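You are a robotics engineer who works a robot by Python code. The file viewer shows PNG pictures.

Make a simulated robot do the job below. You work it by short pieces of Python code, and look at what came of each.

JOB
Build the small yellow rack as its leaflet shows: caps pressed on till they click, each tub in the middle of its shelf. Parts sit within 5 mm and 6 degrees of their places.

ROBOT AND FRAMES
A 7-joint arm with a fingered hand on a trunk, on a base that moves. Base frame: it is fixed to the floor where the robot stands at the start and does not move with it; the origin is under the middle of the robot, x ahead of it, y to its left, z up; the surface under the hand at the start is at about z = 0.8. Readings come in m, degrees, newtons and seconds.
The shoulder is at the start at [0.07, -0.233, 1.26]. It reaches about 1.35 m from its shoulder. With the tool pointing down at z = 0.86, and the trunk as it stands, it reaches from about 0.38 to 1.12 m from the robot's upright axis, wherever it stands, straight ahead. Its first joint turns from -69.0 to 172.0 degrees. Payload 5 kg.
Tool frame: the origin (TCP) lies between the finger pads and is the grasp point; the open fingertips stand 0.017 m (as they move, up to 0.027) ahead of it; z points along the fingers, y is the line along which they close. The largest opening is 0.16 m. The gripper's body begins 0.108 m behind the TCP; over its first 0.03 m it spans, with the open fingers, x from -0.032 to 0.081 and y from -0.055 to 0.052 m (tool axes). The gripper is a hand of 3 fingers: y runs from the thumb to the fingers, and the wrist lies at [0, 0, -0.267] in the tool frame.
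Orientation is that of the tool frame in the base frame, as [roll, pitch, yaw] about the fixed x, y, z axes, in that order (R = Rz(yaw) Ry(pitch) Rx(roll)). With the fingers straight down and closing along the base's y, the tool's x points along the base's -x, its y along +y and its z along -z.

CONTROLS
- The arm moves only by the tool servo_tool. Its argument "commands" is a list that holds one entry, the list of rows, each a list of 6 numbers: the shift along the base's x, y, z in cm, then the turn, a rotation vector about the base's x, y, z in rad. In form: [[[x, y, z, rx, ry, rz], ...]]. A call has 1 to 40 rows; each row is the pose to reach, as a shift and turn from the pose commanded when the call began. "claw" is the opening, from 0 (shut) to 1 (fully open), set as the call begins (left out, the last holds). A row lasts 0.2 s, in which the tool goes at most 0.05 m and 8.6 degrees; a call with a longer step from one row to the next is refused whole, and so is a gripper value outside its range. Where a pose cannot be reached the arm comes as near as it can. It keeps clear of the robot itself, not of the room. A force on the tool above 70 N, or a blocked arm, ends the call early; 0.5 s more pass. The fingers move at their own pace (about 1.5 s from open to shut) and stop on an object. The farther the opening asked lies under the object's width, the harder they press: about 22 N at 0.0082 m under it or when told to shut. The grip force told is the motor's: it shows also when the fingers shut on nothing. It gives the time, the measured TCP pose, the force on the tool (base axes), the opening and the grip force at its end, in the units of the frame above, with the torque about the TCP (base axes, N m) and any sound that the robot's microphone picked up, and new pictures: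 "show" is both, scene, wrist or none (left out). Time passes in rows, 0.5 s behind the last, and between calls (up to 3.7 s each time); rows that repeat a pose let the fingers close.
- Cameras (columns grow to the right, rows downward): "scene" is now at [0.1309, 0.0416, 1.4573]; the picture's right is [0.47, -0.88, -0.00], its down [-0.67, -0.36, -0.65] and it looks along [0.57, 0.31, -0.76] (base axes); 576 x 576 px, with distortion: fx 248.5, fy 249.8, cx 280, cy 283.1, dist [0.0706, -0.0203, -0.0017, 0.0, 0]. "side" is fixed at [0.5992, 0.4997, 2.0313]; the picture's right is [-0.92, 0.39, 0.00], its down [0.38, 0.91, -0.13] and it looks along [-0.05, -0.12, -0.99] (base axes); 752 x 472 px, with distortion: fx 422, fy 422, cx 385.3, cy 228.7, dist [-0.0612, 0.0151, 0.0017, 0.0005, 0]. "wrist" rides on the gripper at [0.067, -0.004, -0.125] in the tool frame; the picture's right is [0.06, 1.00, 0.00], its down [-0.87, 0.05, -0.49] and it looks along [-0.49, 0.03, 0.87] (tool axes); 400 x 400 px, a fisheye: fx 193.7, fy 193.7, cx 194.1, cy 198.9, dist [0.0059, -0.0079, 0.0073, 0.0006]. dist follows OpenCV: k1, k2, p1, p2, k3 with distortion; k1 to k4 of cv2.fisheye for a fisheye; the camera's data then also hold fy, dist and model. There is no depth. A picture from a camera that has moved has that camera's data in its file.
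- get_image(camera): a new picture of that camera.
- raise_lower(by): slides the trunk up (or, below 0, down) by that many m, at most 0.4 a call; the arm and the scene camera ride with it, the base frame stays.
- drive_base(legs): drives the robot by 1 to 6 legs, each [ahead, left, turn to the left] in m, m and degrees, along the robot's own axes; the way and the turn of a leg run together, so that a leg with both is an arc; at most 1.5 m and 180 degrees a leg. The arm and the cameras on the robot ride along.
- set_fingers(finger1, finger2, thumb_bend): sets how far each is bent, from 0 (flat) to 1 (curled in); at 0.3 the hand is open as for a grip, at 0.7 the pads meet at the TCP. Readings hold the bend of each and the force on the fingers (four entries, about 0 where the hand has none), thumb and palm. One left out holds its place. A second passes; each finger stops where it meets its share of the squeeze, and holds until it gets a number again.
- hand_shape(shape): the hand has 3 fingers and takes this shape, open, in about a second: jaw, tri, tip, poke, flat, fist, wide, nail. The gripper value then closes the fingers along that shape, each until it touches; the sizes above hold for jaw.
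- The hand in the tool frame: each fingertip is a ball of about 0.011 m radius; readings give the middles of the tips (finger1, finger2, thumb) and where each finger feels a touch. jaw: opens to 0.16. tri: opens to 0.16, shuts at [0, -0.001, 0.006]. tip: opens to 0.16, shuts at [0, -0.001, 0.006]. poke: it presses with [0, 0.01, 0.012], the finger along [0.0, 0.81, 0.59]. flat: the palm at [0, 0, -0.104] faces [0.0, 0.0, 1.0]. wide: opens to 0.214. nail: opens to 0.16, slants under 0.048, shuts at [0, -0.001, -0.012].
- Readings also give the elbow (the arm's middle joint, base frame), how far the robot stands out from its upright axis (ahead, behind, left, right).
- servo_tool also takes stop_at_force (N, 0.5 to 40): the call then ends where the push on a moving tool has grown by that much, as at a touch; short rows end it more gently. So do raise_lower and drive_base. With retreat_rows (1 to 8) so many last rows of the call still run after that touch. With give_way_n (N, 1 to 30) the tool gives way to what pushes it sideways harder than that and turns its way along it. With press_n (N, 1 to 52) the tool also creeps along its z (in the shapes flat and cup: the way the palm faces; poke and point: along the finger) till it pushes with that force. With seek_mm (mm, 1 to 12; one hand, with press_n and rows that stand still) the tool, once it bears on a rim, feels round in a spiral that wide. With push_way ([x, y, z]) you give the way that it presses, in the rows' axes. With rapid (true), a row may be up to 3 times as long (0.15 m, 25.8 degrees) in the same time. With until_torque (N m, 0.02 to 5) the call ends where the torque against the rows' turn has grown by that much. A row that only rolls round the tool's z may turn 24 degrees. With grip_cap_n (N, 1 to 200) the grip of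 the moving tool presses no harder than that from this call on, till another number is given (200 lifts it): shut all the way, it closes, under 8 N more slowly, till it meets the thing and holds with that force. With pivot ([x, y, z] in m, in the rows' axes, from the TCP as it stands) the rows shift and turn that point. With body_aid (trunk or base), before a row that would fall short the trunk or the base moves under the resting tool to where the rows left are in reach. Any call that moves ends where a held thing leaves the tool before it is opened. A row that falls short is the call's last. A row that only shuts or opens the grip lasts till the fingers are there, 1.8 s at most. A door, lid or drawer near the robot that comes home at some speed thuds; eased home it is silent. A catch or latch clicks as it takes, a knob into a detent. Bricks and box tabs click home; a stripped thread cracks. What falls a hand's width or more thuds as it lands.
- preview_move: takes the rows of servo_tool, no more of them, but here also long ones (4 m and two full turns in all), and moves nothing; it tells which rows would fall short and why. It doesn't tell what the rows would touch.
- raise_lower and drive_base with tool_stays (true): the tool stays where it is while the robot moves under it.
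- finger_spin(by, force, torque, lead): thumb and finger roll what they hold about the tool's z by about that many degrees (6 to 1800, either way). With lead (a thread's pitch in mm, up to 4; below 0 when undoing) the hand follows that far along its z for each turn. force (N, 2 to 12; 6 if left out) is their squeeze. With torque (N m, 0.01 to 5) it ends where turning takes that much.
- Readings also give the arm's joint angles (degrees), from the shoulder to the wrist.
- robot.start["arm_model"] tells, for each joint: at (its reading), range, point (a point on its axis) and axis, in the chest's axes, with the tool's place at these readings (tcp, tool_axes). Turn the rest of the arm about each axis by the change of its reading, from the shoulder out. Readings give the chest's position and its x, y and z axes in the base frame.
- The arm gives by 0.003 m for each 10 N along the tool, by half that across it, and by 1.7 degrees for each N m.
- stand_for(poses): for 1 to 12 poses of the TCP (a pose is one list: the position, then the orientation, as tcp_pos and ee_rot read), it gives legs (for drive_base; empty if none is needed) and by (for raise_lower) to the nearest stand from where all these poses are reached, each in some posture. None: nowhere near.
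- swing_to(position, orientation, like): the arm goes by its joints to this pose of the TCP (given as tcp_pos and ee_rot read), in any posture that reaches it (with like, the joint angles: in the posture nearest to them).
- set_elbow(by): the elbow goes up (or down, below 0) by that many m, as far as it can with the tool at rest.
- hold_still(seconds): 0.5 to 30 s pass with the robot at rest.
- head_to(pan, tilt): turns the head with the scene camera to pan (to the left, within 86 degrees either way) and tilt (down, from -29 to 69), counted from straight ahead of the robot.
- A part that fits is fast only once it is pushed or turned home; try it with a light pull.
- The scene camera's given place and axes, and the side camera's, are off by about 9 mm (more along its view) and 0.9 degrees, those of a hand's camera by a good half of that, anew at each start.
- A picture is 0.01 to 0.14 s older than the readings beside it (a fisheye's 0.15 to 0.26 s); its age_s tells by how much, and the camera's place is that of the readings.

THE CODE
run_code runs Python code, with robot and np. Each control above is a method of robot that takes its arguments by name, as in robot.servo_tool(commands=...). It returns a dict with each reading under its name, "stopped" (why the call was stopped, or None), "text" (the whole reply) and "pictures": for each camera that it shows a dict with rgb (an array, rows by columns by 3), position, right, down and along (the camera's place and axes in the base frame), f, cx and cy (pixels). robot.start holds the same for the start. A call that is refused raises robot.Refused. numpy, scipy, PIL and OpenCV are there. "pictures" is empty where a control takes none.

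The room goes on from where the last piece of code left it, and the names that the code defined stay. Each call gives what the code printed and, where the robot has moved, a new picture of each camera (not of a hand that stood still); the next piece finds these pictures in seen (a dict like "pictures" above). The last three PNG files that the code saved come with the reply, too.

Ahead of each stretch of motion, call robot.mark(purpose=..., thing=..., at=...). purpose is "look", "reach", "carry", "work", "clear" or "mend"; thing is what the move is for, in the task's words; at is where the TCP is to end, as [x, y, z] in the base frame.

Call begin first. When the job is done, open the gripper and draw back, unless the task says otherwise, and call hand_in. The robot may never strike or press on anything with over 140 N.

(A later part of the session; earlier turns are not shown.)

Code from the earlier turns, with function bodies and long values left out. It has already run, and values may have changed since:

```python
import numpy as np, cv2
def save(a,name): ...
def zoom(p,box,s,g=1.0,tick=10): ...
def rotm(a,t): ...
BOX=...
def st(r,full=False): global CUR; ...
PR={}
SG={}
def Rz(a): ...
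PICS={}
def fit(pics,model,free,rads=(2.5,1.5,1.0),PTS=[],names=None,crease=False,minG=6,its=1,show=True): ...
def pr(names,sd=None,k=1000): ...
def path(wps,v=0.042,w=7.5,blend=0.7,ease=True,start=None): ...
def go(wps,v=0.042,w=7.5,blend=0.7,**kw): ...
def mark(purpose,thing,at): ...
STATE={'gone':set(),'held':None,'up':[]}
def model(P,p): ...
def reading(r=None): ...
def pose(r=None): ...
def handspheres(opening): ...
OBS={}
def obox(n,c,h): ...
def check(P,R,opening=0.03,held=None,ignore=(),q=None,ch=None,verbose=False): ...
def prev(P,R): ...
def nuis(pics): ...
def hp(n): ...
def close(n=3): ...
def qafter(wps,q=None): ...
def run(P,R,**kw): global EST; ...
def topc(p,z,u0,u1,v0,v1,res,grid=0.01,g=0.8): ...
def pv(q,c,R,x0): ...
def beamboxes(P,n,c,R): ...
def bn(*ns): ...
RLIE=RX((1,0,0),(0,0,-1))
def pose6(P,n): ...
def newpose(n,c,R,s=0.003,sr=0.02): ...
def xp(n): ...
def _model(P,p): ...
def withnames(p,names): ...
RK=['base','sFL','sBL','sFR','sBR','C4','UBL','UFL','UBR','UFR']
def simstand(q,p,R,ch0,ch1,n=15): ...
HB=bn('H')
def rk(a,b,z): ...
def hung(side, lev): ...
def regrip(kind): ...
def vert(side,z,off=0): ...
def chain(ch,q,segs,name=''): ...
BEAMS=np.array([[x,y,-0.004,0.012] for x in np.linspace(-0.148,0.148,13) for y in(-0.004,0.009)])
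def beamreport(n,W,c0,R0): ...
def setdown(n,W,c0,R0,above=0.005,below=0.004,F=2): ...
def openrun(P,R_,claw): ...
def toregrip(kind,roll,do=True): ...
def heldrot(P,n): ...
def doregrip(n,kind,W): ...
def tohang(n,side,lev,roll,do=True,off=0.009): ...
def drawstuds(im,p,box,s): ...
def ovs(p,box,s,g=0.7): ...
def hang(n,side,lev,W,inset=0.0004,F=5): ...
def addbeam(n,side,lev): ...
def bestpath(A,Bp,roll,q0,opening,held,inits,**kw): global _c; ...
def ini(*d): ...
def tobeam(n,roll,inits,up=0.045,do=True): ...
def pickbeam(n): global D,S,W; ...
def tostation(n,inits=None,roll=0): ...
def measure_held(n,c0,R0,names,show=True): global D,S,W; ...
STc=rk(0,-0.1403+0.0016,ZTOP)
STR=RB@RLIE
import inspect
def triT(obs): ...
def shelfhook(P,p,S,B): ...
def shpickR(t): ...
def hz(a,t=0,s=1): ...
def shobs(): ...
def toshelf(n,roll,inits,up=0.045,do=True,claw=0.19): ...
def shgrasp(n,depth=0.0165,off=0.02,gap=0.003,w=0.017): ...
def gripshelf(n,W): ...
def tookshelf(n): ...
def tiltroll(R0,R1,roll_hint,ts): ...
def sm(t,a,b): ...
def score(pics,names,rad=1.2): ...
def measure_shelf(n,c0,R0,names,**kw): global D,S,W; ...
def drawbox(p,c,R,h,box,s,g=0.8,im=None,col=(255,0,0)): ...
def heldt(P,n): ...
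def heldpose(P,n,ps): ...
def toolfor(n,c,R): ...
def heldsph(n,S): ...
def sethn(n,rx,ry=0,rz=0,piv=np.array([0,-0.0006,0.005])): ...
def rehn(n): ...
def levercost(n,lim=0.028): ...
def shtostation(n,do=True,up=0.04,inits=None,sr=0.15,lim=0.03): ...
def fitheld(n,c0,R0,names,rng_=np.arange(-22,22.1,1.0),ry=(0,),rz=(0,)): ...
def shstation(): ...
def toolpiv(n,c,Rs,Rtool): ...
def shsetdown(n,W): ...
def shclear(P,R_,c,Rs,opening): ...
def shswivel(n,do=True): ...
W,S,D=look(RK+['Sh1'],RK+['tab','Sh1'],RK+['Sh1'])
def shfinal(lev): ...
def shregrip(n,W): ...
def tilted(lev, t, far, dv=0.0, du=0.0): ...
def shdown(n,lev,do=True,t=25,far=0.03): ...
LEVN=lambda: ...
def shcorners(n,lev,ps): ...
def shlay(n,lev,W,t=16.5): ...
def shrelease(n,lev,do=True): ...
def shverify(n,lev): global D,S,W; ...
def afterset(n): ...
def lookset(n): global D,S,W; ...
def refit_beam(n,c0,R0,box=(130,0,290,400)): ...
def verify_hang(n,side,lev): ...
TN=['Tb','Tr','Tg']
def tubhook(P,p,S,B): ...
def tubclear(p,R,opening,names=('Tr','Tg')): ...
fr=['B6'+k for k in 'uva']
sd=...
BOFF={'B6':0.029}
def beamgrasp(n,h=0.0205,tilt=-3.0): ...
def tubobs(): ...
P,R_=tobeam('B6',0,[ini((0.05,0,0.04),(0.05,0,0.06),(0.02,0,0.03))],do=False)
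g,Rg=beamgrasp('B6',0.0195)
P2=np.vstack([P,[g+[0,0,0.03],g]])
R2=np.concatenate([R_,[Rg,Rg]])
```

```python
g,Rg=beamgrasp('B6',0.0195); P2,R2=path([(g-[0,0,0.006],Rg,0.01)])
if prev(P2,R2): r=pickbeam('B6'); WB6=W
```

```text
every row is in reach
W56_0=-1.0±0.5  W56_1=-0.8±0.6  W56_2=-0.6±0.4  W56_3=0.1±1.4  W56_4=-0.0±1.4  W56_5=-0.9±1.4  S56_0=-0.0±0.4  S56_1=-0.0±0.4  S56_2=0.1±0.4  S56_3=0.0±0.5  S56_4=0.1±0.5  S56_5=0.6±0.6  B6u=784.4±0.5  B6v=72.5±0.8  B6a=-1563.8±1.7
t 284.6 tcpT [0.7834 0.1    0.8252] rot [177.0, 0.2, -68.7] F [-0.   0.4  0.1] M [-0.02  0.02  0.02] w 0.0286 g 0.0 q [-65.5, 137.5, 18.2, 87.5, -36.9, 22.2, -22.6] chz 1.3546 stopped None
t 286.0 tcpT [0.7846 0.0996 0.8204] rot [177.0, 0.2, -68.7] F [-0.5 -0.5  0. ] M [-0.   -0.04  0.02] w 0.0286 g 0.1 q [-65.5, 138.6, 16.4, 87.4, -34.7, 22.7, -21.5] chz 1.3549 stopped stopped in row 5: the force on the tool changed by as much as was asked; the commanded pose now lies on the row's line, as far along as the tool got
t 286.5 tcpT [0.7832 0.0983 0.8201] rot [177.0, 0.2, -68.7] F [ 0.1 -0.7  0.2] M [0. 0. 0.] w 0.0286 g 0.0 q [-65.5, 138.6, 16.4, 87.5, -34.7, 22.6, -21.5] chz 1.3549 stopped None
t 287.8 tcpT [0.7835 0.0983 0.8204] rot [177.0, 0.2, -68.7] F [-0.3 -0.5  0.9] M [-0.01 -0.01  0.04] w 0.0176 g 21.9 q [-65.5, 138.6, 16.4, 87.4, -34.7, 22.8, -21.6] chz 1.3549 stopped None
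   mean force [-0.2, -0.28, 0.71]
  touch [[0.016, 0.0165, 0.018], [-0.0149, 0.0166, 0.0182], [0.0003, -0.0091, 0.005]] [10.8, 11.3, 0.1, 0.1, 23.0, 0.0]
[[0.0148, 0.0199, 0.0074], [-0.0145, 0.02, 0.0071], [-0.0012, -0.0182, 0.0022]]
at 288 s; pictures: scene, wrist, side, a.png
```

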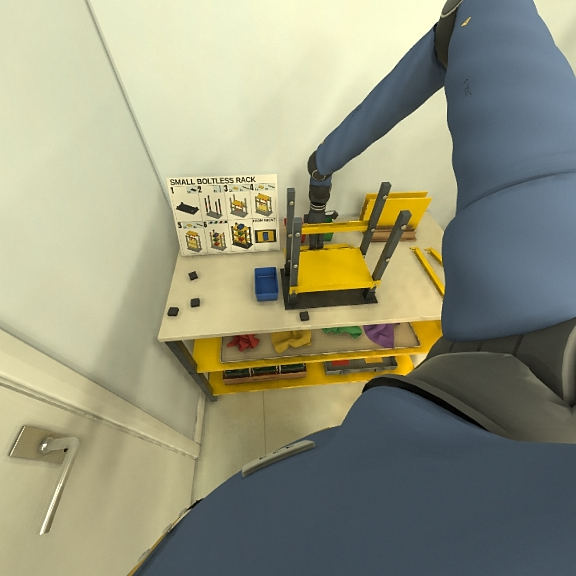

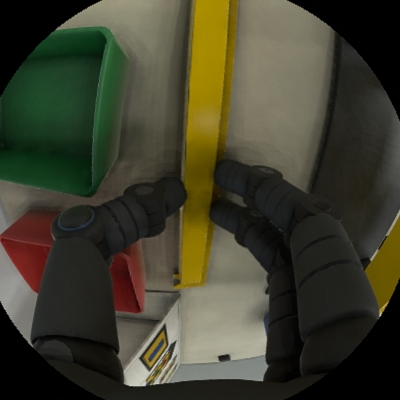

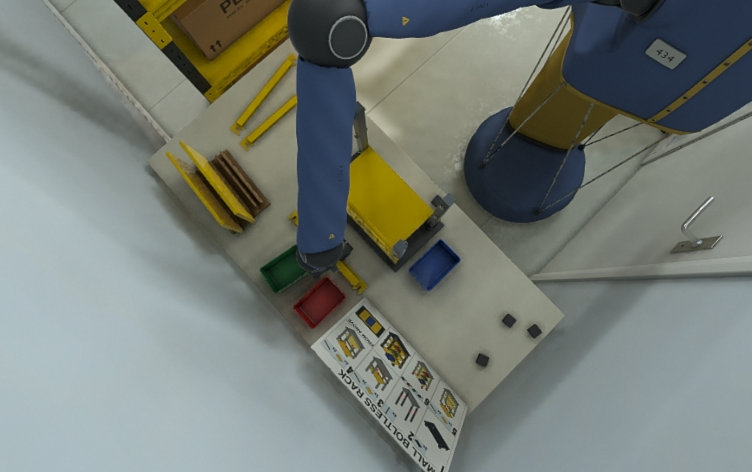

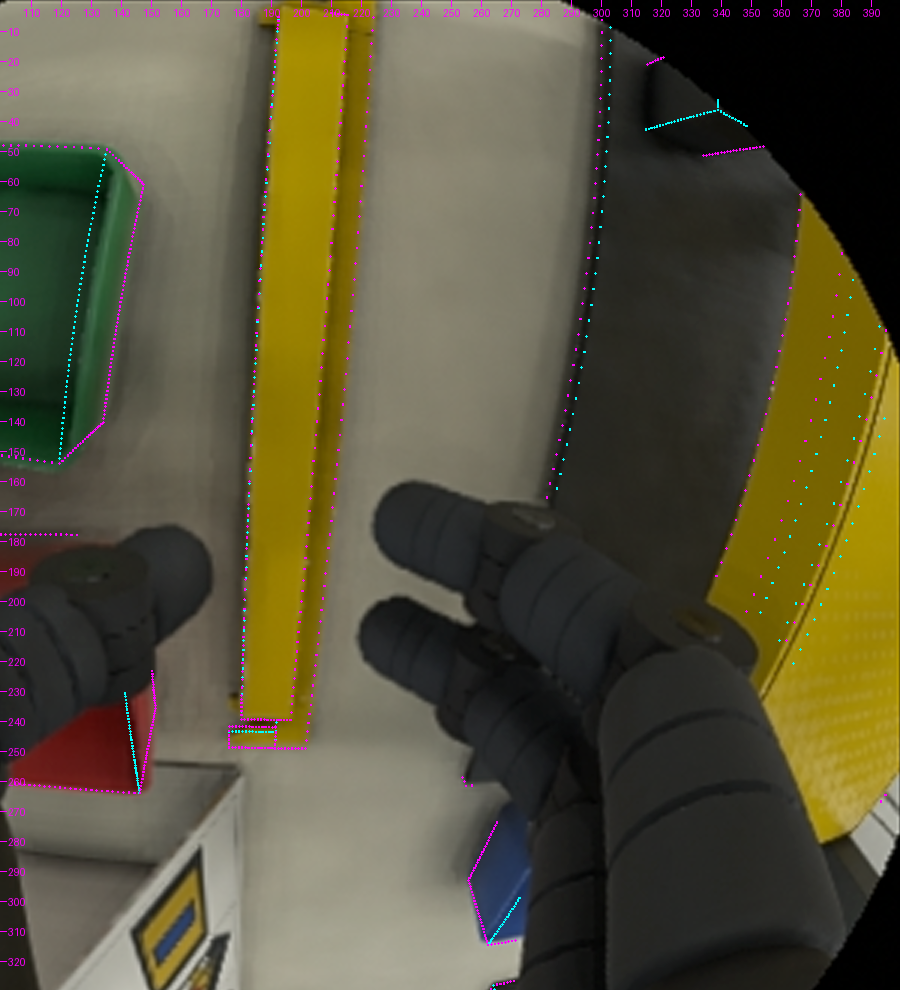

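```python
OBS.pop('B6',None)
P,R_=tostation('B6',[ini((0.06,0,0.08),(0.08,0,0.14),(0.03,0,0.08)),ini((0.02,0,0.1),(0.05,-0.02,0.16),(0.02,-0.02,0.1))],-90,do=False)
q=check(P,R_,0.02,heldsph('B6',BEAMS),verbose=True)
```

```text
costs [2.0, 2.01]
rows 21 ik True margin (3, 1) qend [  -0.  138.  -14.  124.  -53.   30. -118.] elbow [ 0.21 -0.23  1.76]
   [(('held', 'leaf1'), (0.005, 0)), (('held', 'UBR'), (0.008, 20)), (('held', 'UFR'), (0.008, 20)), (('hand', 'Tg'), (0.01, 0)), (('hand', 'Tr'), (0.018, 0)), (('held', 'table'), (0.019, 0)), (('hand', 'UFR'), (0.02, 20))]
every row is in reach
0 [0.785 0.1   0.821] [-63. 144.   7.  89. -24.  24. -15.] False (-0.006, 'held', 'table') [ 0.54 -0.02  1.53]
1 [0.785 0.1   0.825] [-63. 144.   7.  89. -25.  25. -15.] False (-0.002, 'held', 'table') [ 0.54 -0.02  1.53]
2 [0.785 0.1   0.833] [-63. 144.   8.  88. -26.  26. -16.] False (0.005, 'hand', 'Tg') [ 0.54 -0.02  1.53]
3 [0.785 0.1   0.846] [-62. 144.   8.  89. -27.  26. -16.] True (0.005, 'held', 'leaf1') [ 0.54 -0.02  1.54]
4 [0.785 0.099 0.866] [-60. 144.   8.  89. -29.  27. -17.] True (0.006, 'held', 'leaf1') [ 0.53 -0.02  1.55]
5 [0.786 0.097 0.897] [-58. 144.  10.  90. -35.  27. -22.] True (0.015, 'held', 'leaf1') [ 0.52 -0.02  1.56]
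6 [0.787 0.094 0.932] [-56. 144.  12.  91. -42.  27. -27.] True (0.039, 'held', 'leaf2') [ 0.52 -0.02  1.58]
7 [0.786 0.091 0.967] [-53. 144.  13.  91. -47.  27. -32.] True (0.045, 'hand', 'hB3') [ 0.51 -0.03  1.6 ]
8 [0.783 0.087 1.002] [-51. 144.  14.  93. -51.  27. -37.] True (0.047, 'hand', 'hB3') [ 0.5  -0.03  1.62]
9 [0.778 0.082 1.036] [-47. 144.  13.  94. -53.  27. -41.] True (0.051, 'held', 'hB3') [ 0.48 -0.04  1.64]
10 [0.769 0.076 1.069] [-43. 144.  12.  97. -53.  27. -46.] True (0.033, 'held', 'hB3') [ 0.46 -0.05  1.66]
11 [0.755 0.068 1.1  ] [-38. 142.  10. 100. -53.  27. -51.] True (0.031, 'held', 'hB3') [ 0.43 -0.08  1.68]
12 [0.738 0.06  1.129] [-32. 140.   8. 104. -52.  27. -57.] True (0.04, 'held', 'UBL') [ 0.4  -0.11  1.7 ]
13 [0.718 0.049 1.153] [-26. 137.   6. 107. -52.  27. -63.] True (0.047, 'hand', 'UBR') [ 0.37 -0.15  1.71]
14 [0.696 0.038 1.175] [-19. 135.   3. 110. -51.  27. -70.] True (0.037, 'hand', 'UBR') [ 0.33 -0.19  1.71]
15 [0.672 0.025 1.194] [-13. 133.  -0. 113. -51.  28. -77.] True (0.035, 'hand', 'UBR') [ 0.3  -0.22  1.72]
16 [0.649 0.011 1.212] [ -7. 133.  -3. 115. -52.  29. -84.] True (0.033, 'held', 'UBR') [ 0.27 -0.24  1.72]
17 [ 0.628 -0.003  1.227] [ -4. 134.  -6. 117. -52.  31. -92.] True (0.037, 'held', 'UBR') [ 0.25 -0.24  1.74]
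18 [ 0.609 -0.017  1.237] [ -2. 136.  -8. 118. -53.  32. -99.] True (0.045, 'held', 'UBR') [ 0.23 -0.24  1.75]
19 [ 0.591 -0.031  1.24 ] [  -1.  138.  -10.  119.  -54.   33. -106.] True (0.047, 'held', 'UBR') [ 0.22 -0.23  1.76]
20 [ 0.573 -0.044  1.234] [  -0.  139.  -12.  121.  -54.   33. -113.] True (0.038, 'held', 'UFR') [ 0.21 -0.22  1.77]
21 [ 0.558 -0.055  1.219] [   0.  139.  -14.  123.  -54.   32. -117.] True (0.024, 'held', 'UFR') [ 0.21 -0.23  1.77]
22 [ 0.554 -0.058  1.206] [  -0.  138.  -14.  123.  -53.   30. -118.] True (0.011, 'held', 'UBR') [ 0.21 -0.23  1.76]
23 [ 0.554 -0.058  1.202] [  -0.  138.  -14.  124.  -53.   30. -118.] True (0.008, 'held', 'UBR') [ 0.21 -0.23  1.76]
rows 24 ik False margin (3, 1) qend [  -0.  138.  -14.  124.  -53.   30. -118.] elbow [ 0.21 -0.23  1.76]
   [(('held', 'table'), (-0.006, 0)), (('hand', 'Tg'), (0.002, 0)), (('hand', 'table'), (0.005, 0)), (('held', 'leaf1'), (0.005, 3)), (('held', 'UBR'), (0.008, 23)), (('held', 'UFR'), (0.008, 23)), (('hand', 'Tr'), (0.013, 0))]
at 288 s; pictures: scene, wrist, side
```

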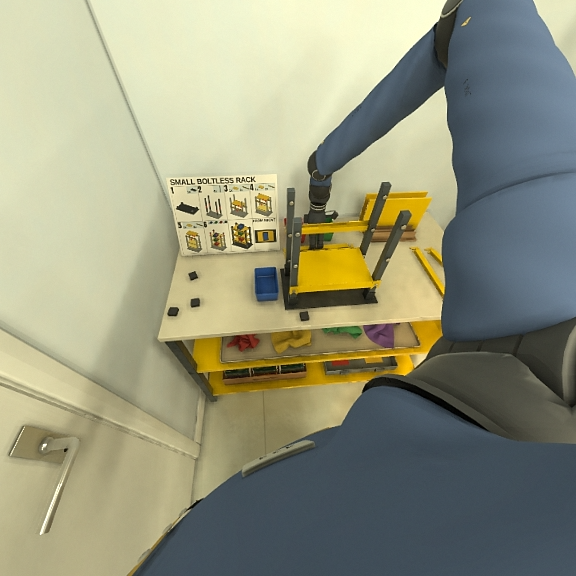

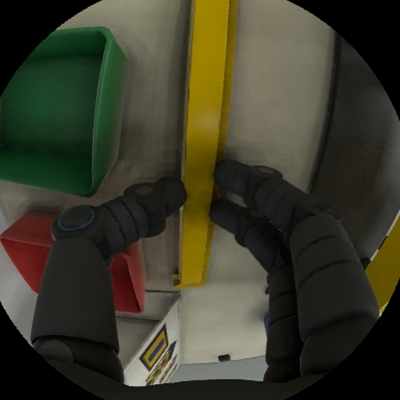

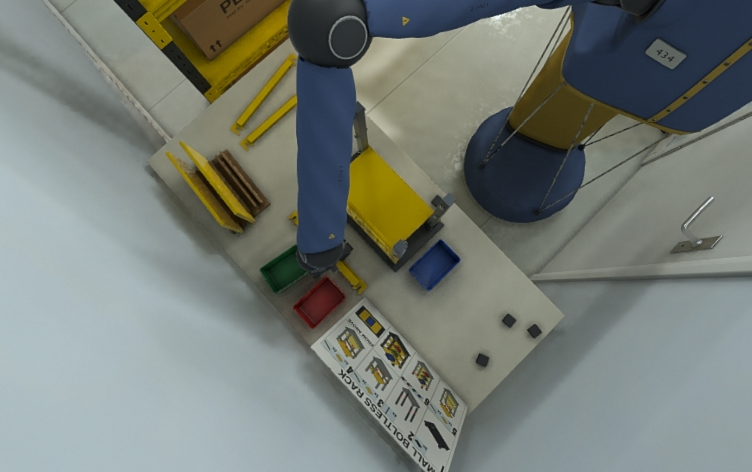

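```python
PB,RBp=P.copy(),R_.copy(); mark('carry','beam',P[-1]-[0,0,0.016])
p,R=pose(); r=go([(p+[0,0,0.012],R,0.006),(PB[4],RBp[4],0.016)]); print(r['touch'],r['finger forces'])
```

```text
t 290.0 tcpT [0.7847 0.0976 0.8674] rot [176.9, -0.7, -68.1] F [ 1.3  0.7 -1. ] M [0.02 0.03 0.01] w 0.017 g 22.4 q [-60.8, 139.0, 15.1, 89.4, -37.3, 24.3, -22.0] chz 1.3549 stopped None
[[0.0154, 0.0122, 0.0069], [-0.0158, 0.0116, 0.0081], [-0.0001, -0.0105, 0.004]] [10.7, 11.5, 0.1, 0.1, 19.2, 0.1]
at 290 s; pictures: scene, wrist, side
```

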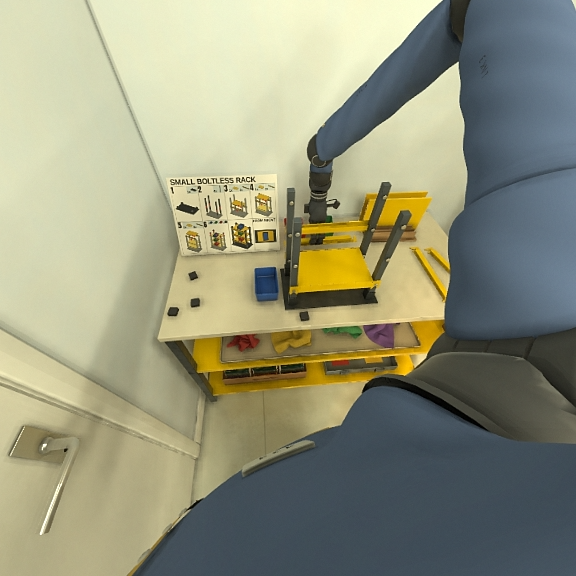

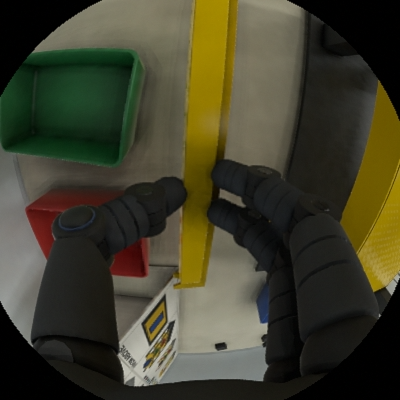

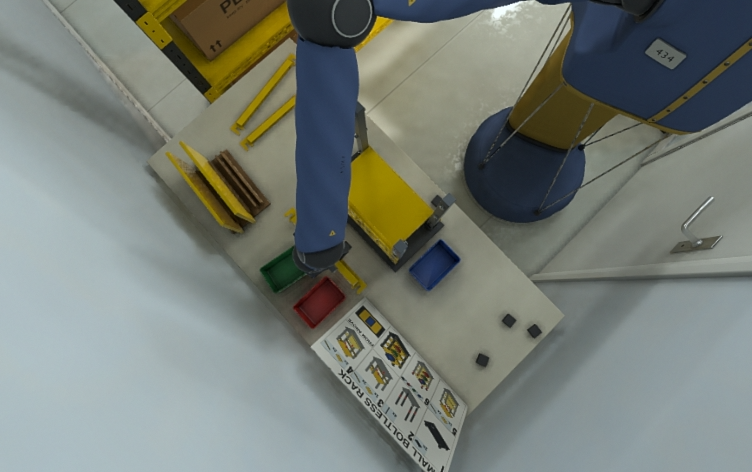

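```python
measure_held('B6',np.array([PR['B6u'],PR['B6v'],0.8]),Rz(PR['B6a'])@RLIE,RK+HB+TN)
```

```text
W57_0=0.3±0.3  W57_1=1.4±0.2  W57_2=0.6±0.2  W57_3=0.6±1.2  W57_4=0.9±1.2  W57_5=1.4±0.9  S57_0=-0.0±0.4  S57_1=-0.1±0.4  S57_2=0.1±0.4  S57_3=-0.4±0.5  S57_4=0.1±0.5  S57_5=0.4±0.6  B6h0=28.0±1.2  B6h1=-0.7±0.1  B6h2=18.9±0.6  B6h3=157.0±11.7  B6h4=-7.9±5.3  B6h5=2.9±1.4
tool [0.7844 0.0988 0.8659] rd [0.7847 0.0976 0.8674] est [0.785  0.0989 0.8661]
beam-target mm (rack u,v,z) [ 0.1 -2.  47.4] rot deg [-0.29 -5.73  0.39]
at 290 s; pictures: a.png
```

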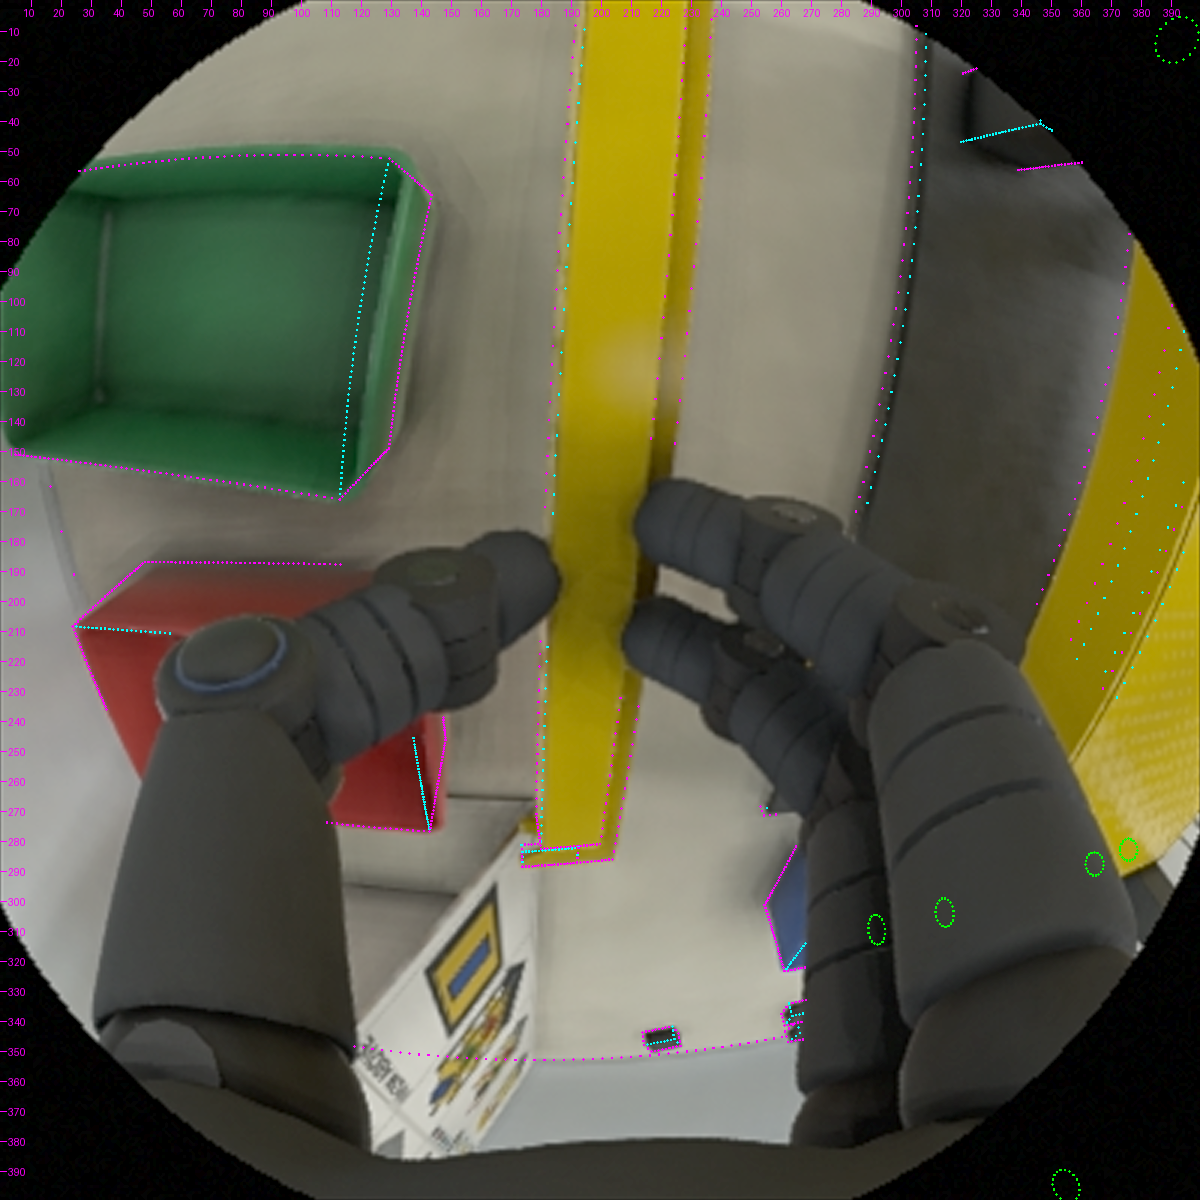

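```python
P,R_=path([(a+[0,0,0.003],r) for a,r in zip(PB[5:],RBp[5:])],v=0.037,w=7.5)
if prev(P,R_): mark('carry','beam',P[-1]-[0,0,0.019]); r=run(P,R_); print(r['touch'],r['finger forces'])
```

```text
every row is in reach
t 294.1 tcpT [ 0.5516 -0.0575  1.2071] rot [176.8, 0.3, 21.4] F [-0.3  0.1 -1.2] M [0.02 0.09 0.  ] w 0.0169 g 21.7 q [2.9, 127.1, -6.2, 122.8, -69.3, 27.4, -121.1] chz 1.3541 stopped None
   reading-est [-0.0025  0.0004  0.0019] 0.39
[[0.0149, 0.0115, 0.0073], [-0.0154, 0.0116, 0.0069], [-0.0002, -0.0099, 0.0039]] [10.4, 11.1, 0.0, 0.1, 19.3, 0.0]
at 294 s; pictures: scene, wrist, side
```

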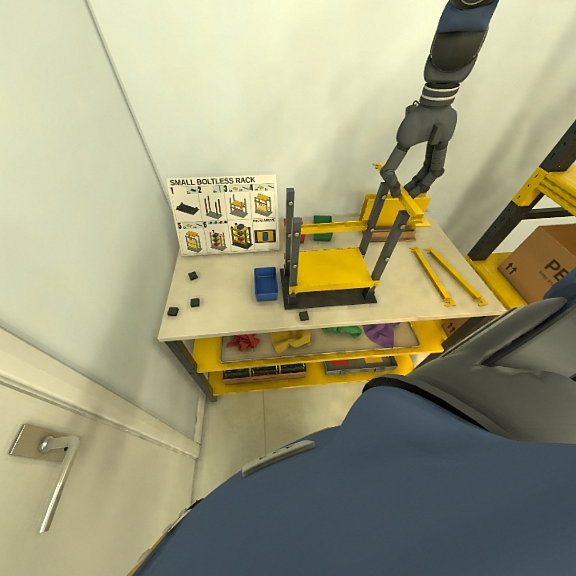

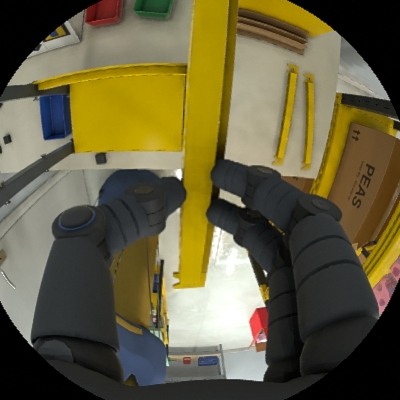

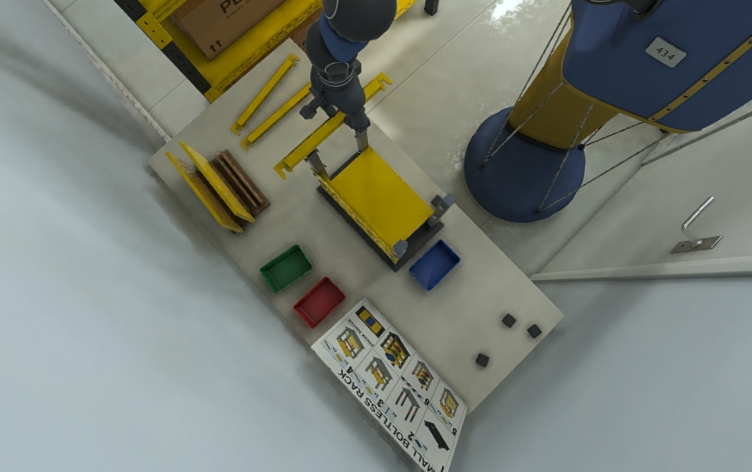

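```python
measure_held('B6',STc,STR,RK+HB)
```

```text
W58_0=-0.5±0.3  W58_1=-0.5±0.5  W58_2=0.4±0.5  W58_3=0.1±1.1  W58_4=-0.0±1.1  W58_5=-0.1±1.2  S58_0=-0.1±0.4  S58_1=-0.1±0.4  S58_2=0.0±0.4  S58_3=0.1±0.5  S58_4=0.3±0.4  S58_5=0.4±0.6  B6h0=29.4±0.6  B6h1=-0.6±0.1  B6h2=19.0±0.5  B6h3=130.5±7.7  B6h4=-15.8±4.0  B6h5=5.8±1.2
tool [ 0.5514 -0.0555  1.2056] rd [ 0.5516 -0.0575  1.2071] est [ 0.5542 -0.0579  1.2052]
beam-target mm (rack u,v,z) [-2.4  2.3 19. ] rot deg [ 4.23  1.08 -0.5 ]
at 294 s; pictures: a.png
```

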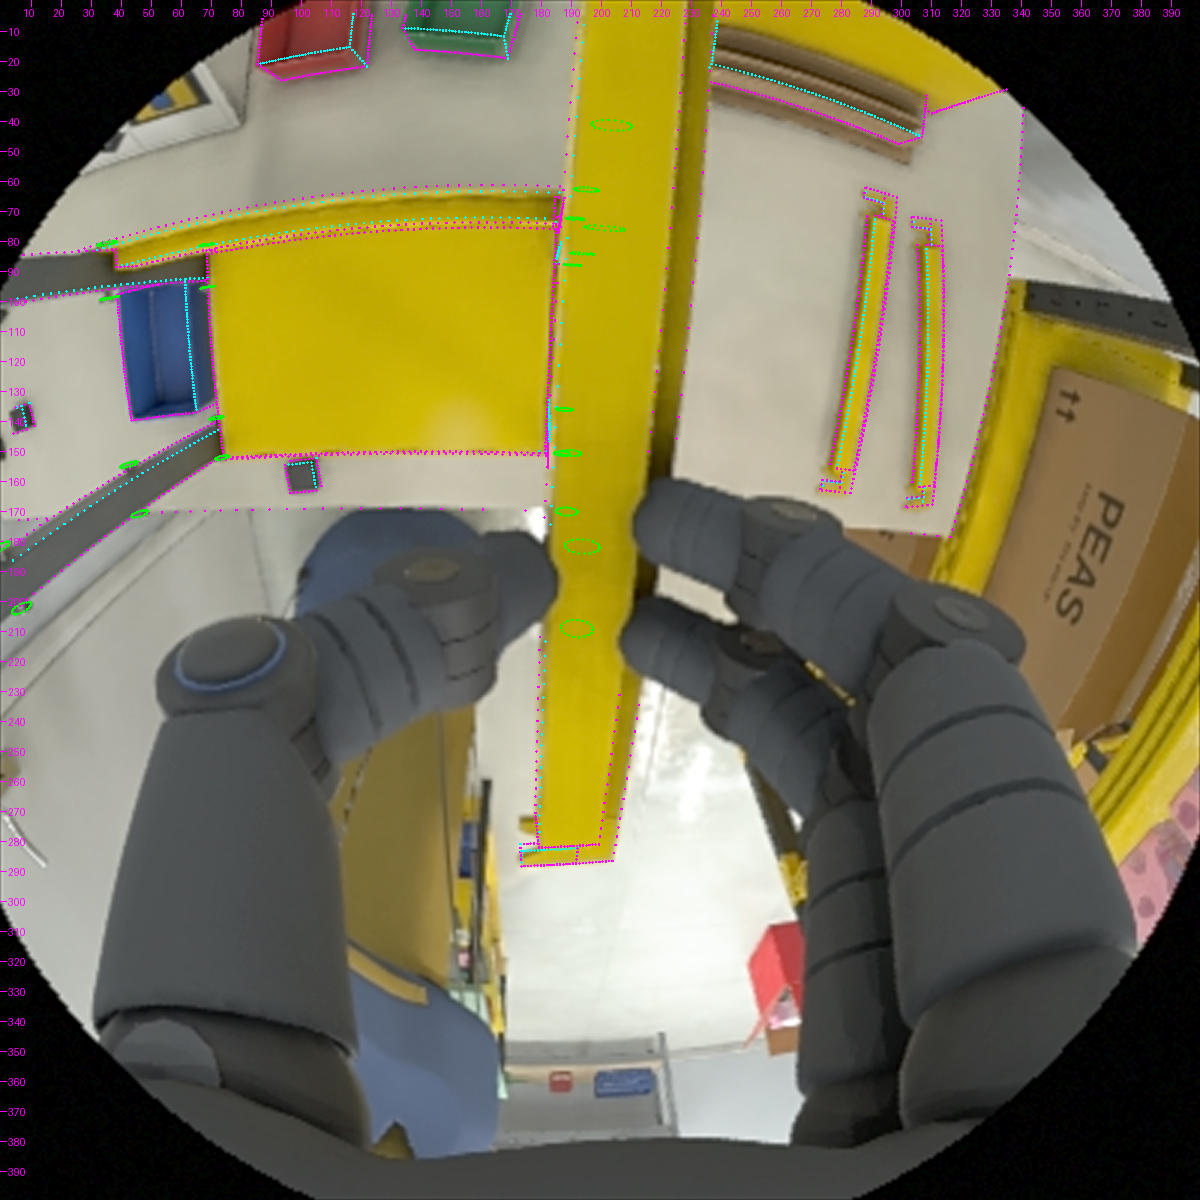

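```python
r=setdown('B6',W,STc,STR)
c,R=heldpose(PR,'B6',reading())
if r['stopped'] and abs(c[2]-STc[2])<0.004:
    r=toregrip('A',0); afterset('B6')
```

```text
t 295.1 tcpT [ 0.5542 -0.0583  1.1914] rot [172.2, -1.0, 21.7] F [ 0.6  0.6 -0.6] M [0.   0.   0.02] w 0.0171 g 22.4 q [-0.9, 128.4, -4.6, 124.4, -69.2, 23.2, -118.9] chz 1.3541 stopped None
t 296.5 tcpT [ 0.5541 -0.0587  1.1868] rot [172.3, -0.9, 21.8] F [-1.3  0.4  0.2] M [0.   0.06 0.  ] w 0.0171 g 22.0 q [-1.0, 128.1, -4.8, 124.4, -69.0, 22.8, -118.9] chz 1.3541 stopped stopped in row 4: the force on the tool changed by as much as was asked; the commanded pose now lies on the row's line, as far along as the tool got
  rest offset [ 0.7 -2.1  0.9] [[0.0142, 0.0114, 0.007], [-0.0158, 0.0108, 0.0064], [0.0003, -0.0092, 0.0051]]
opt cost 1.01
rows 15 ik True margin (14, 5) qend [  96.  110. -111.   97.   -6.   78. -111.] elbow [ 0.09 -0.46  1.32]
   [(('hand', 'onTop'), (0.01, 0)), (('hand', 'UFR'), (0.03, 0)), (('hand', 'UBR'), (0.04, 14))]
every row is in reach
t 301.3 tcpT [ 0.5843 -0.1128  1.1744] rot [-90.2, 0.2, 21.3] F [-0.1  0.5  0.4] M [0.01 0.03 0.03] w 0.0409 g 0.0 q [87.9, 109.9, -108.1, 97.9, 8.6, 77.7, -101.7] chz 1.3522 stopped None
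at 301 s; pictures: scene, wrist, side
```

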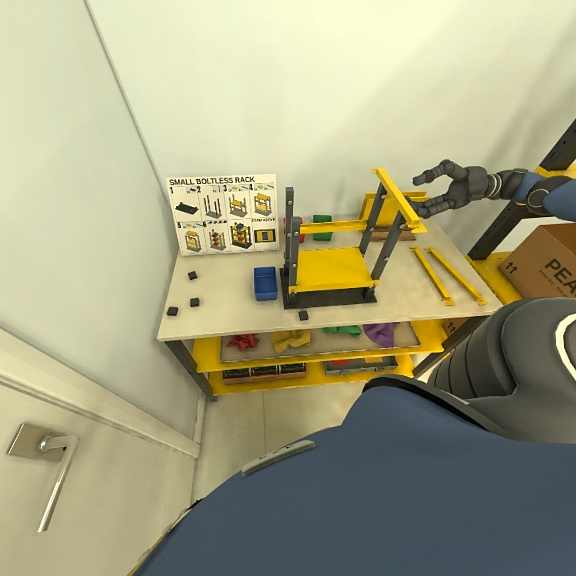

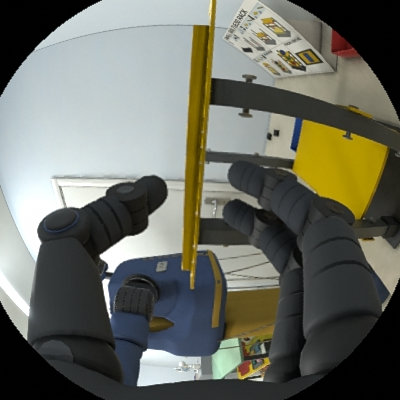

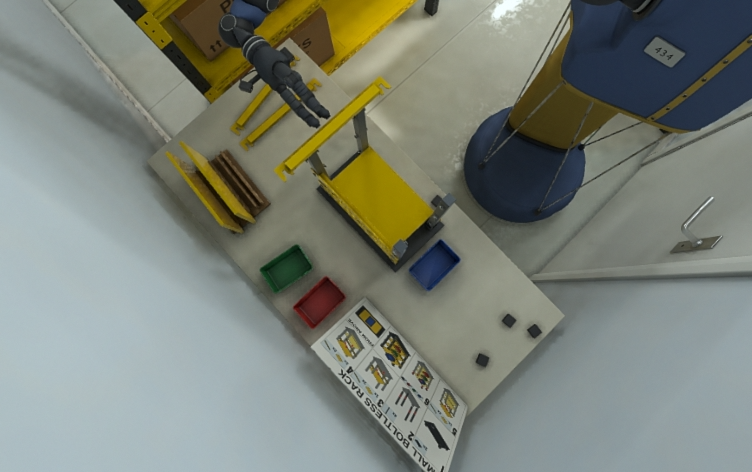

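```python
if lookset('B6'):
    g,Rg=doregrip('B6','A',W)
    if 0.009<CUR['width']<0.017 and CUR['grip_force']>15: r=tohang('B6',-1,1,90)
```

```text
W59_0=1.1±0.5  W59_1=-1.2±0.3  W59_2=0.8±0.3  W59_3=-1.6±0.9  W59_4=-0.4±1.3  W59_5=2.9±0.9  S59_0=-0.1±0.4  S59_1=-0.1±0.4  S59_2=0.1±0.3  S59_3=-0.1±0.5  S59_4=0.3±0.5  S59_5=0.1±0.6  B6x0=583.2±0.3  B6x1=-58.0±0.2  B6x2=1167.8±0.4  B6x3=0.9±4.4  B6x4=0.3±1.0  B6x5=-0.1±1.6
vs station [-0.  -0.   0.3]
t 302.5 tcpT [ 0.5829 -0.0646  1.1761] rot [-90.0, 0.1, 21.2] F [ 0.3 -0.2  0.1] M [-0.04 -0.01  0.02] w 0.0328 g 0.0 q [86.7, 108.9, -107.4, 102.4, 8.7, 72.4, -102.1] chz 1.3522 stopped None
t 303.8 tcpT [ 0.5828 -0.0648  1.176 ] rot [-90.0, 0.1, 21.2] F [-0.9  0.2 -0.6] M [-0.06 -0.03 -0.04] w 0.0109 g 21.9 q [86.6, 108.9, -107.3, 102.4, 8.6, 72.3, -102.1] chz 1.3522 stopped None
   mean force [0.11, -0.15, 0.04]
  touch [[0.0146, 0.0079, 0.0062], [-0.0144, 0.0081, 0.007], [0.0005, -0.0084, 0.0058]] [4.5, 6.2, 0.0, 0.0, 10.4, 0.1]
opt cost 1.54
rows 23 ik True margin (8, 4) qend [-24. 121.  13. 134. -61.  10.  -9.] elbow [ 0.35 -0.27  1.6 ]
   [(('held', 'UFL'), (-0.011, 22)), (('held', 'UFR'), (-0.011, 22)), (('held', 'UBR'), (0.009, 0)), (('hand', 'UFR'), (0.021, 1)), (('hand', 'UBR'), (0.026, 0))]
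every row is in reach
t 309.3 tcpT [0.4959 0.0803 1.0486] rot [-180.0, 0.0, -68.5] F [-0.2 -0.  -1.4] M [0.04 0.03 0.02] w 0.0112 g 21.9 q [-20.9, 123.6, 7.5, 134.9, -56.4, 10.5, -9.2] chz 1.3534 stopped None
at 309 s; pictures: scene, wrist, side
```

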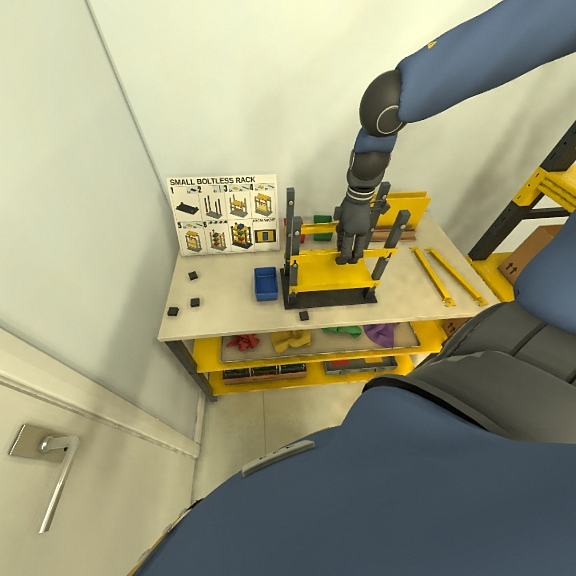

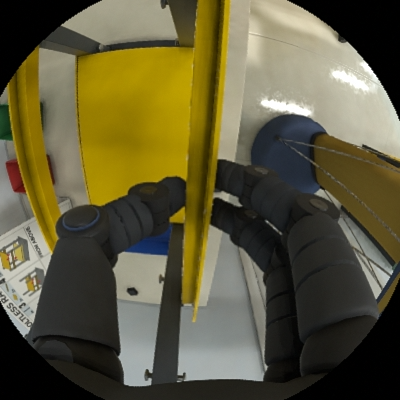

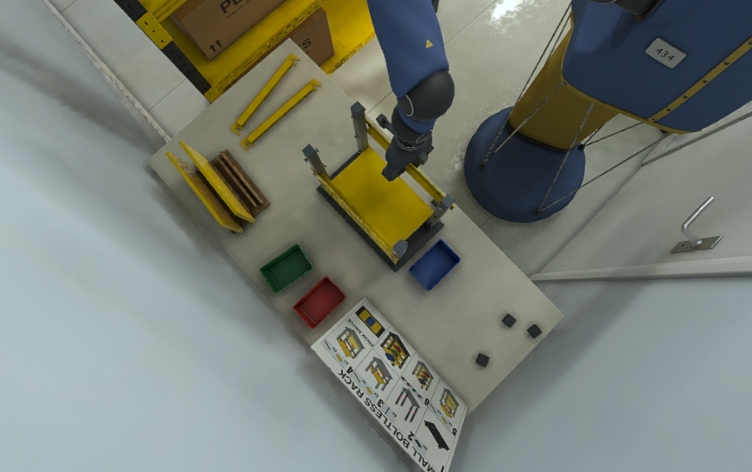

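```python
measure_held('B6',*hung(-1,1),RK+HB,show=False); print([round(SG['B6h%d'%i][0],4) for i in range(6)])
exec(inspect.getsource(refit_beam).replace("np.arange(-0.003,0.0051,0.001)","np.arange(-0.005,0.0051,0.001)").replace("(-0.12,-0.06,0.0,0.06)","(-0.12,-0.06,0.0,0.06,0.12)"))
refit_beam('B6',*hung(-1,1))
```

```text
W60_0=-0.9±0.2  W60_1=0.2±0.5  W60_2=-0.2±0.6  W60_3=-0.5±1.1  W60_4=0.6±1.3  W60_5=-0.6±1.1  S60_0=0.0±0.4  S60_1=0.1±0.4  S60_2=0.2±0.4  S60_3=-0.2±0.5  S60_4=0.0±0.5  S60_5=0.5±0.7  B6h0=-0.6±0.8  B6h1=9.2±0.1  B6h2=6.6±0.7  B6h3=-114.6±8.7  B6h4=4.5±4.1  B6h5=-0.7±0.6
tool [0.4958 0.081  1.0479] rd [0.4959 0.0803 1.0486] est [0.4954 0.0799 1.0475]
beam-target mm (rack u,v,z) [-10.3   1.7  29.8] rot deg [-0.06  6.66  0.44]
[0.0, 0.0075, 0.006, 0, 0.0, 0.0]
[[116.933   0.002  -0.12    0.   ]
 [102.889   0.003  -0.12   -0.015]
 [ 91.303   0.001   0.06    0.   ]
 [ 69.827   0.005  -0.12    0.   ]]
[177, 126, 165]
W60_0=-1.1±0.2  W60_1=0.3±0.5  W60_2=-0.2±0.6  W60_3=-0.7±1.1  W60_4=0.2±1.3  W60_5=0.6±1.1  S60_0=0.0±0.4  S60_1=0.0±0.4  S60_2=0.2±0.4  S60_3=-0.2±0.5  S60_4=0.0±0.5  S60_5=0.5±0.7  B6h0=-0.5±0.7  B6h1=9.2±0.1  B6h2=6.9±0.7  B6h3=-109.8±8.5  B6h4=4.6±3.9  B6h5=-0.8±0.6
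tool [0.4961 0.0811 1.048 ] rd [0.4959 0.0803 1.0486] est [0.4954 0.0799 1.0475]
beam-target mm (rack u,v,z) [-10.    1.7  29.7] rot deg [-0.05  6.4   0.38]
at 309 s; pictures: a.png
```

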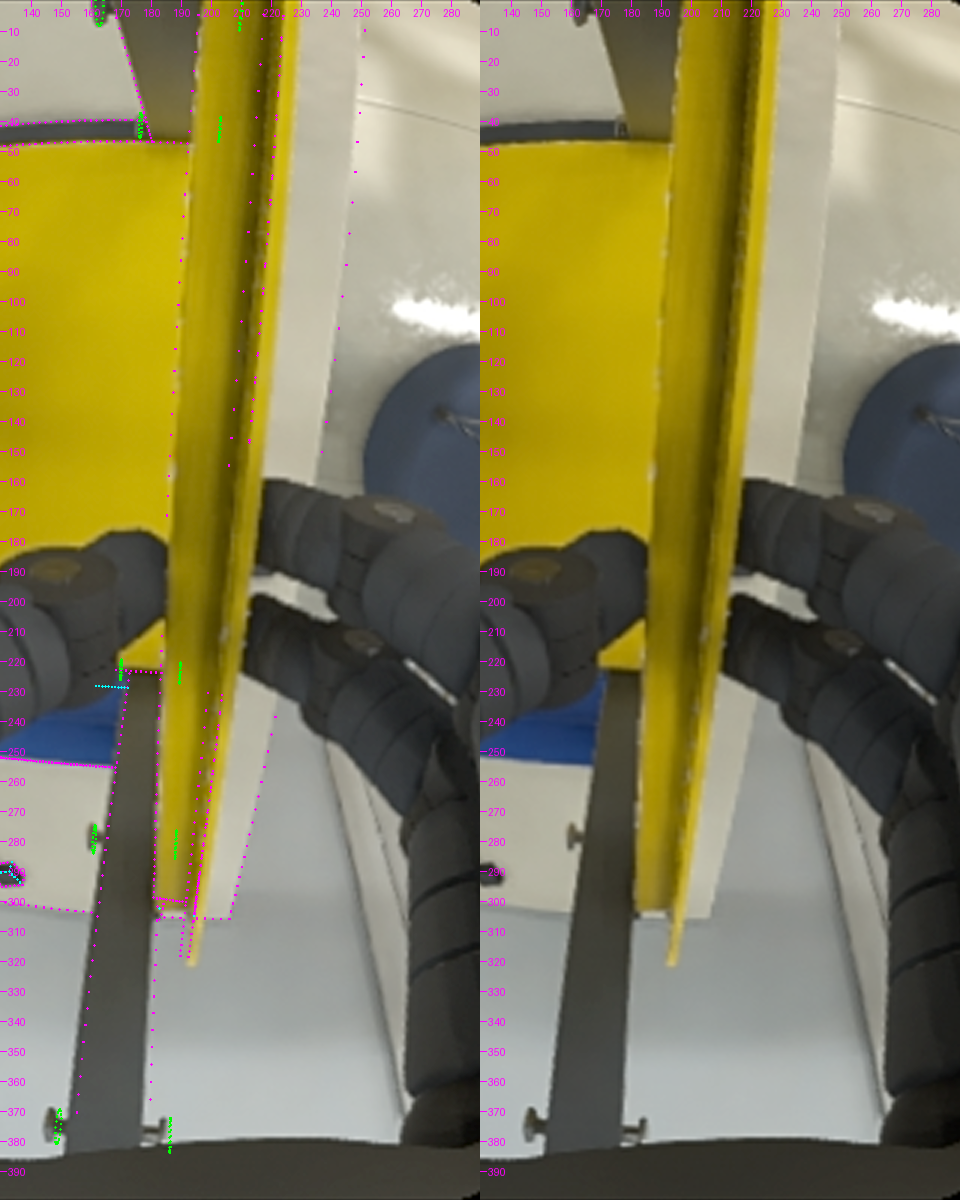

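```python
def refit_beam(n,c0,R0,box=(130,0,290,400),h3s=(-0.05,0,0.05),s3=0.03):
    base=[SG[f'{n}h{i}'][0] for i in range(6)]; sc=[]; SG[n+'h3']=(base[3],s3); nu={k:PR[k] for k in nuis([W,S])}
    def put(h1,h2,h3,h5):
        for i,v in enumerate(base): PR[f'{n}h{i}']=v
        PR[n+'h1']+=h1; PR[n+'h2']+=h2; PR[n+'h3']+=h3; PR[n+'h5']+=h5
    for h1 in np.arange(-0.004,0.0041,0.0005):
        for h2 in (-0.003,0):
            for h3 in h3s:
                put(h1,h2,h3,0); sc.append((score([W],HB),h1,h2,h3,0))
    sc.sort(reverse=True); print(np.round(sc[:4],4)); res=[]
    for s,*x in sc[:3]:
        put(*x); PR.update(nu); fr=nuis([W,S])+hp(n)
        sd=fit([W,S,D],model,fr,(1.5,1.0,1.0),show=False,minG=8); res.append((score([W,S,D],HB,0.8),{k:PR[k] for k in fr},sd))
    print([round(r[0]) for r in res]); s,v,sd=max(res,key=lambda a:a[0]); PR.update(v); pr(fr,sd); beamreport(n,W,c0,R0); save(np.hstack([ovs(W,box,3),zoom(W,box,3,0.8)]),'a.png')
refit_beam('B6',*hung(-1,1))
pr([k for k in PR if k[:2] in('FL','FR','BL','BR')])
save(ovs(S,(270,200,420,320),7),'b.png')
```

```text
[[90.1527  0.001  -0.003   0.05    0.    ]
 [87.8515  0.001   0.      0.05    0.    ]
 [79.9645  0.0015  0.      0.05    0.    ]
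 [67.9503  0.0005 -0.003   0.05    0.    ]]
[177, 178, 178]
W60_0=-1.0±0.3  W60_1=-0.0±0.5  W60_2=0.4±0.6  W60_3=-0.4±1.1  W60_4=0.3±1.3  W60_5=0.1±1.1  S60_0=0.0±0.4  S60_1=-0.1±0.4  S60_2=0.1±0.4  S60_3=-0.1±0.5  S60_4=0.0±0.5  S60_5=0.4±0.7  B6h0=-0.9±0.8  B6h1=8.6±0.1  B6h2=4.0±0.6  B6h3=36.0±5.6  B6h4=2.6±3.4  B6h5=-1.0±0.7
tool [0.496  0.0811 1.0473] rd [0.4959 0.0803 1.0486] est [0.4954 0.0799 1.0475]
beam-target mm (rack u,v,z) [-9.5  2.  31.8] rot deg [ 0.07 -1.97  0.39]
BLtu=0.4  BLtv=-0.1  BLdu=-0.4  BLdv=-1.4  BLdz=-0.1  FLtu=0.7  FLtv=-0.6  FLdu=-0.1  FLdv=0.1  FLdz=0.2  BRtu=1.0  BRtv=-0.1  BRdu=-0.2  BRdv=-0.0  BRdz=-0.1  FRtu=-0.1  FRtv=0.5  FRdu=-0.0  FRdv=-0.1  FRdz=0.1
at 309 s; pictures: a.png, b.png
```

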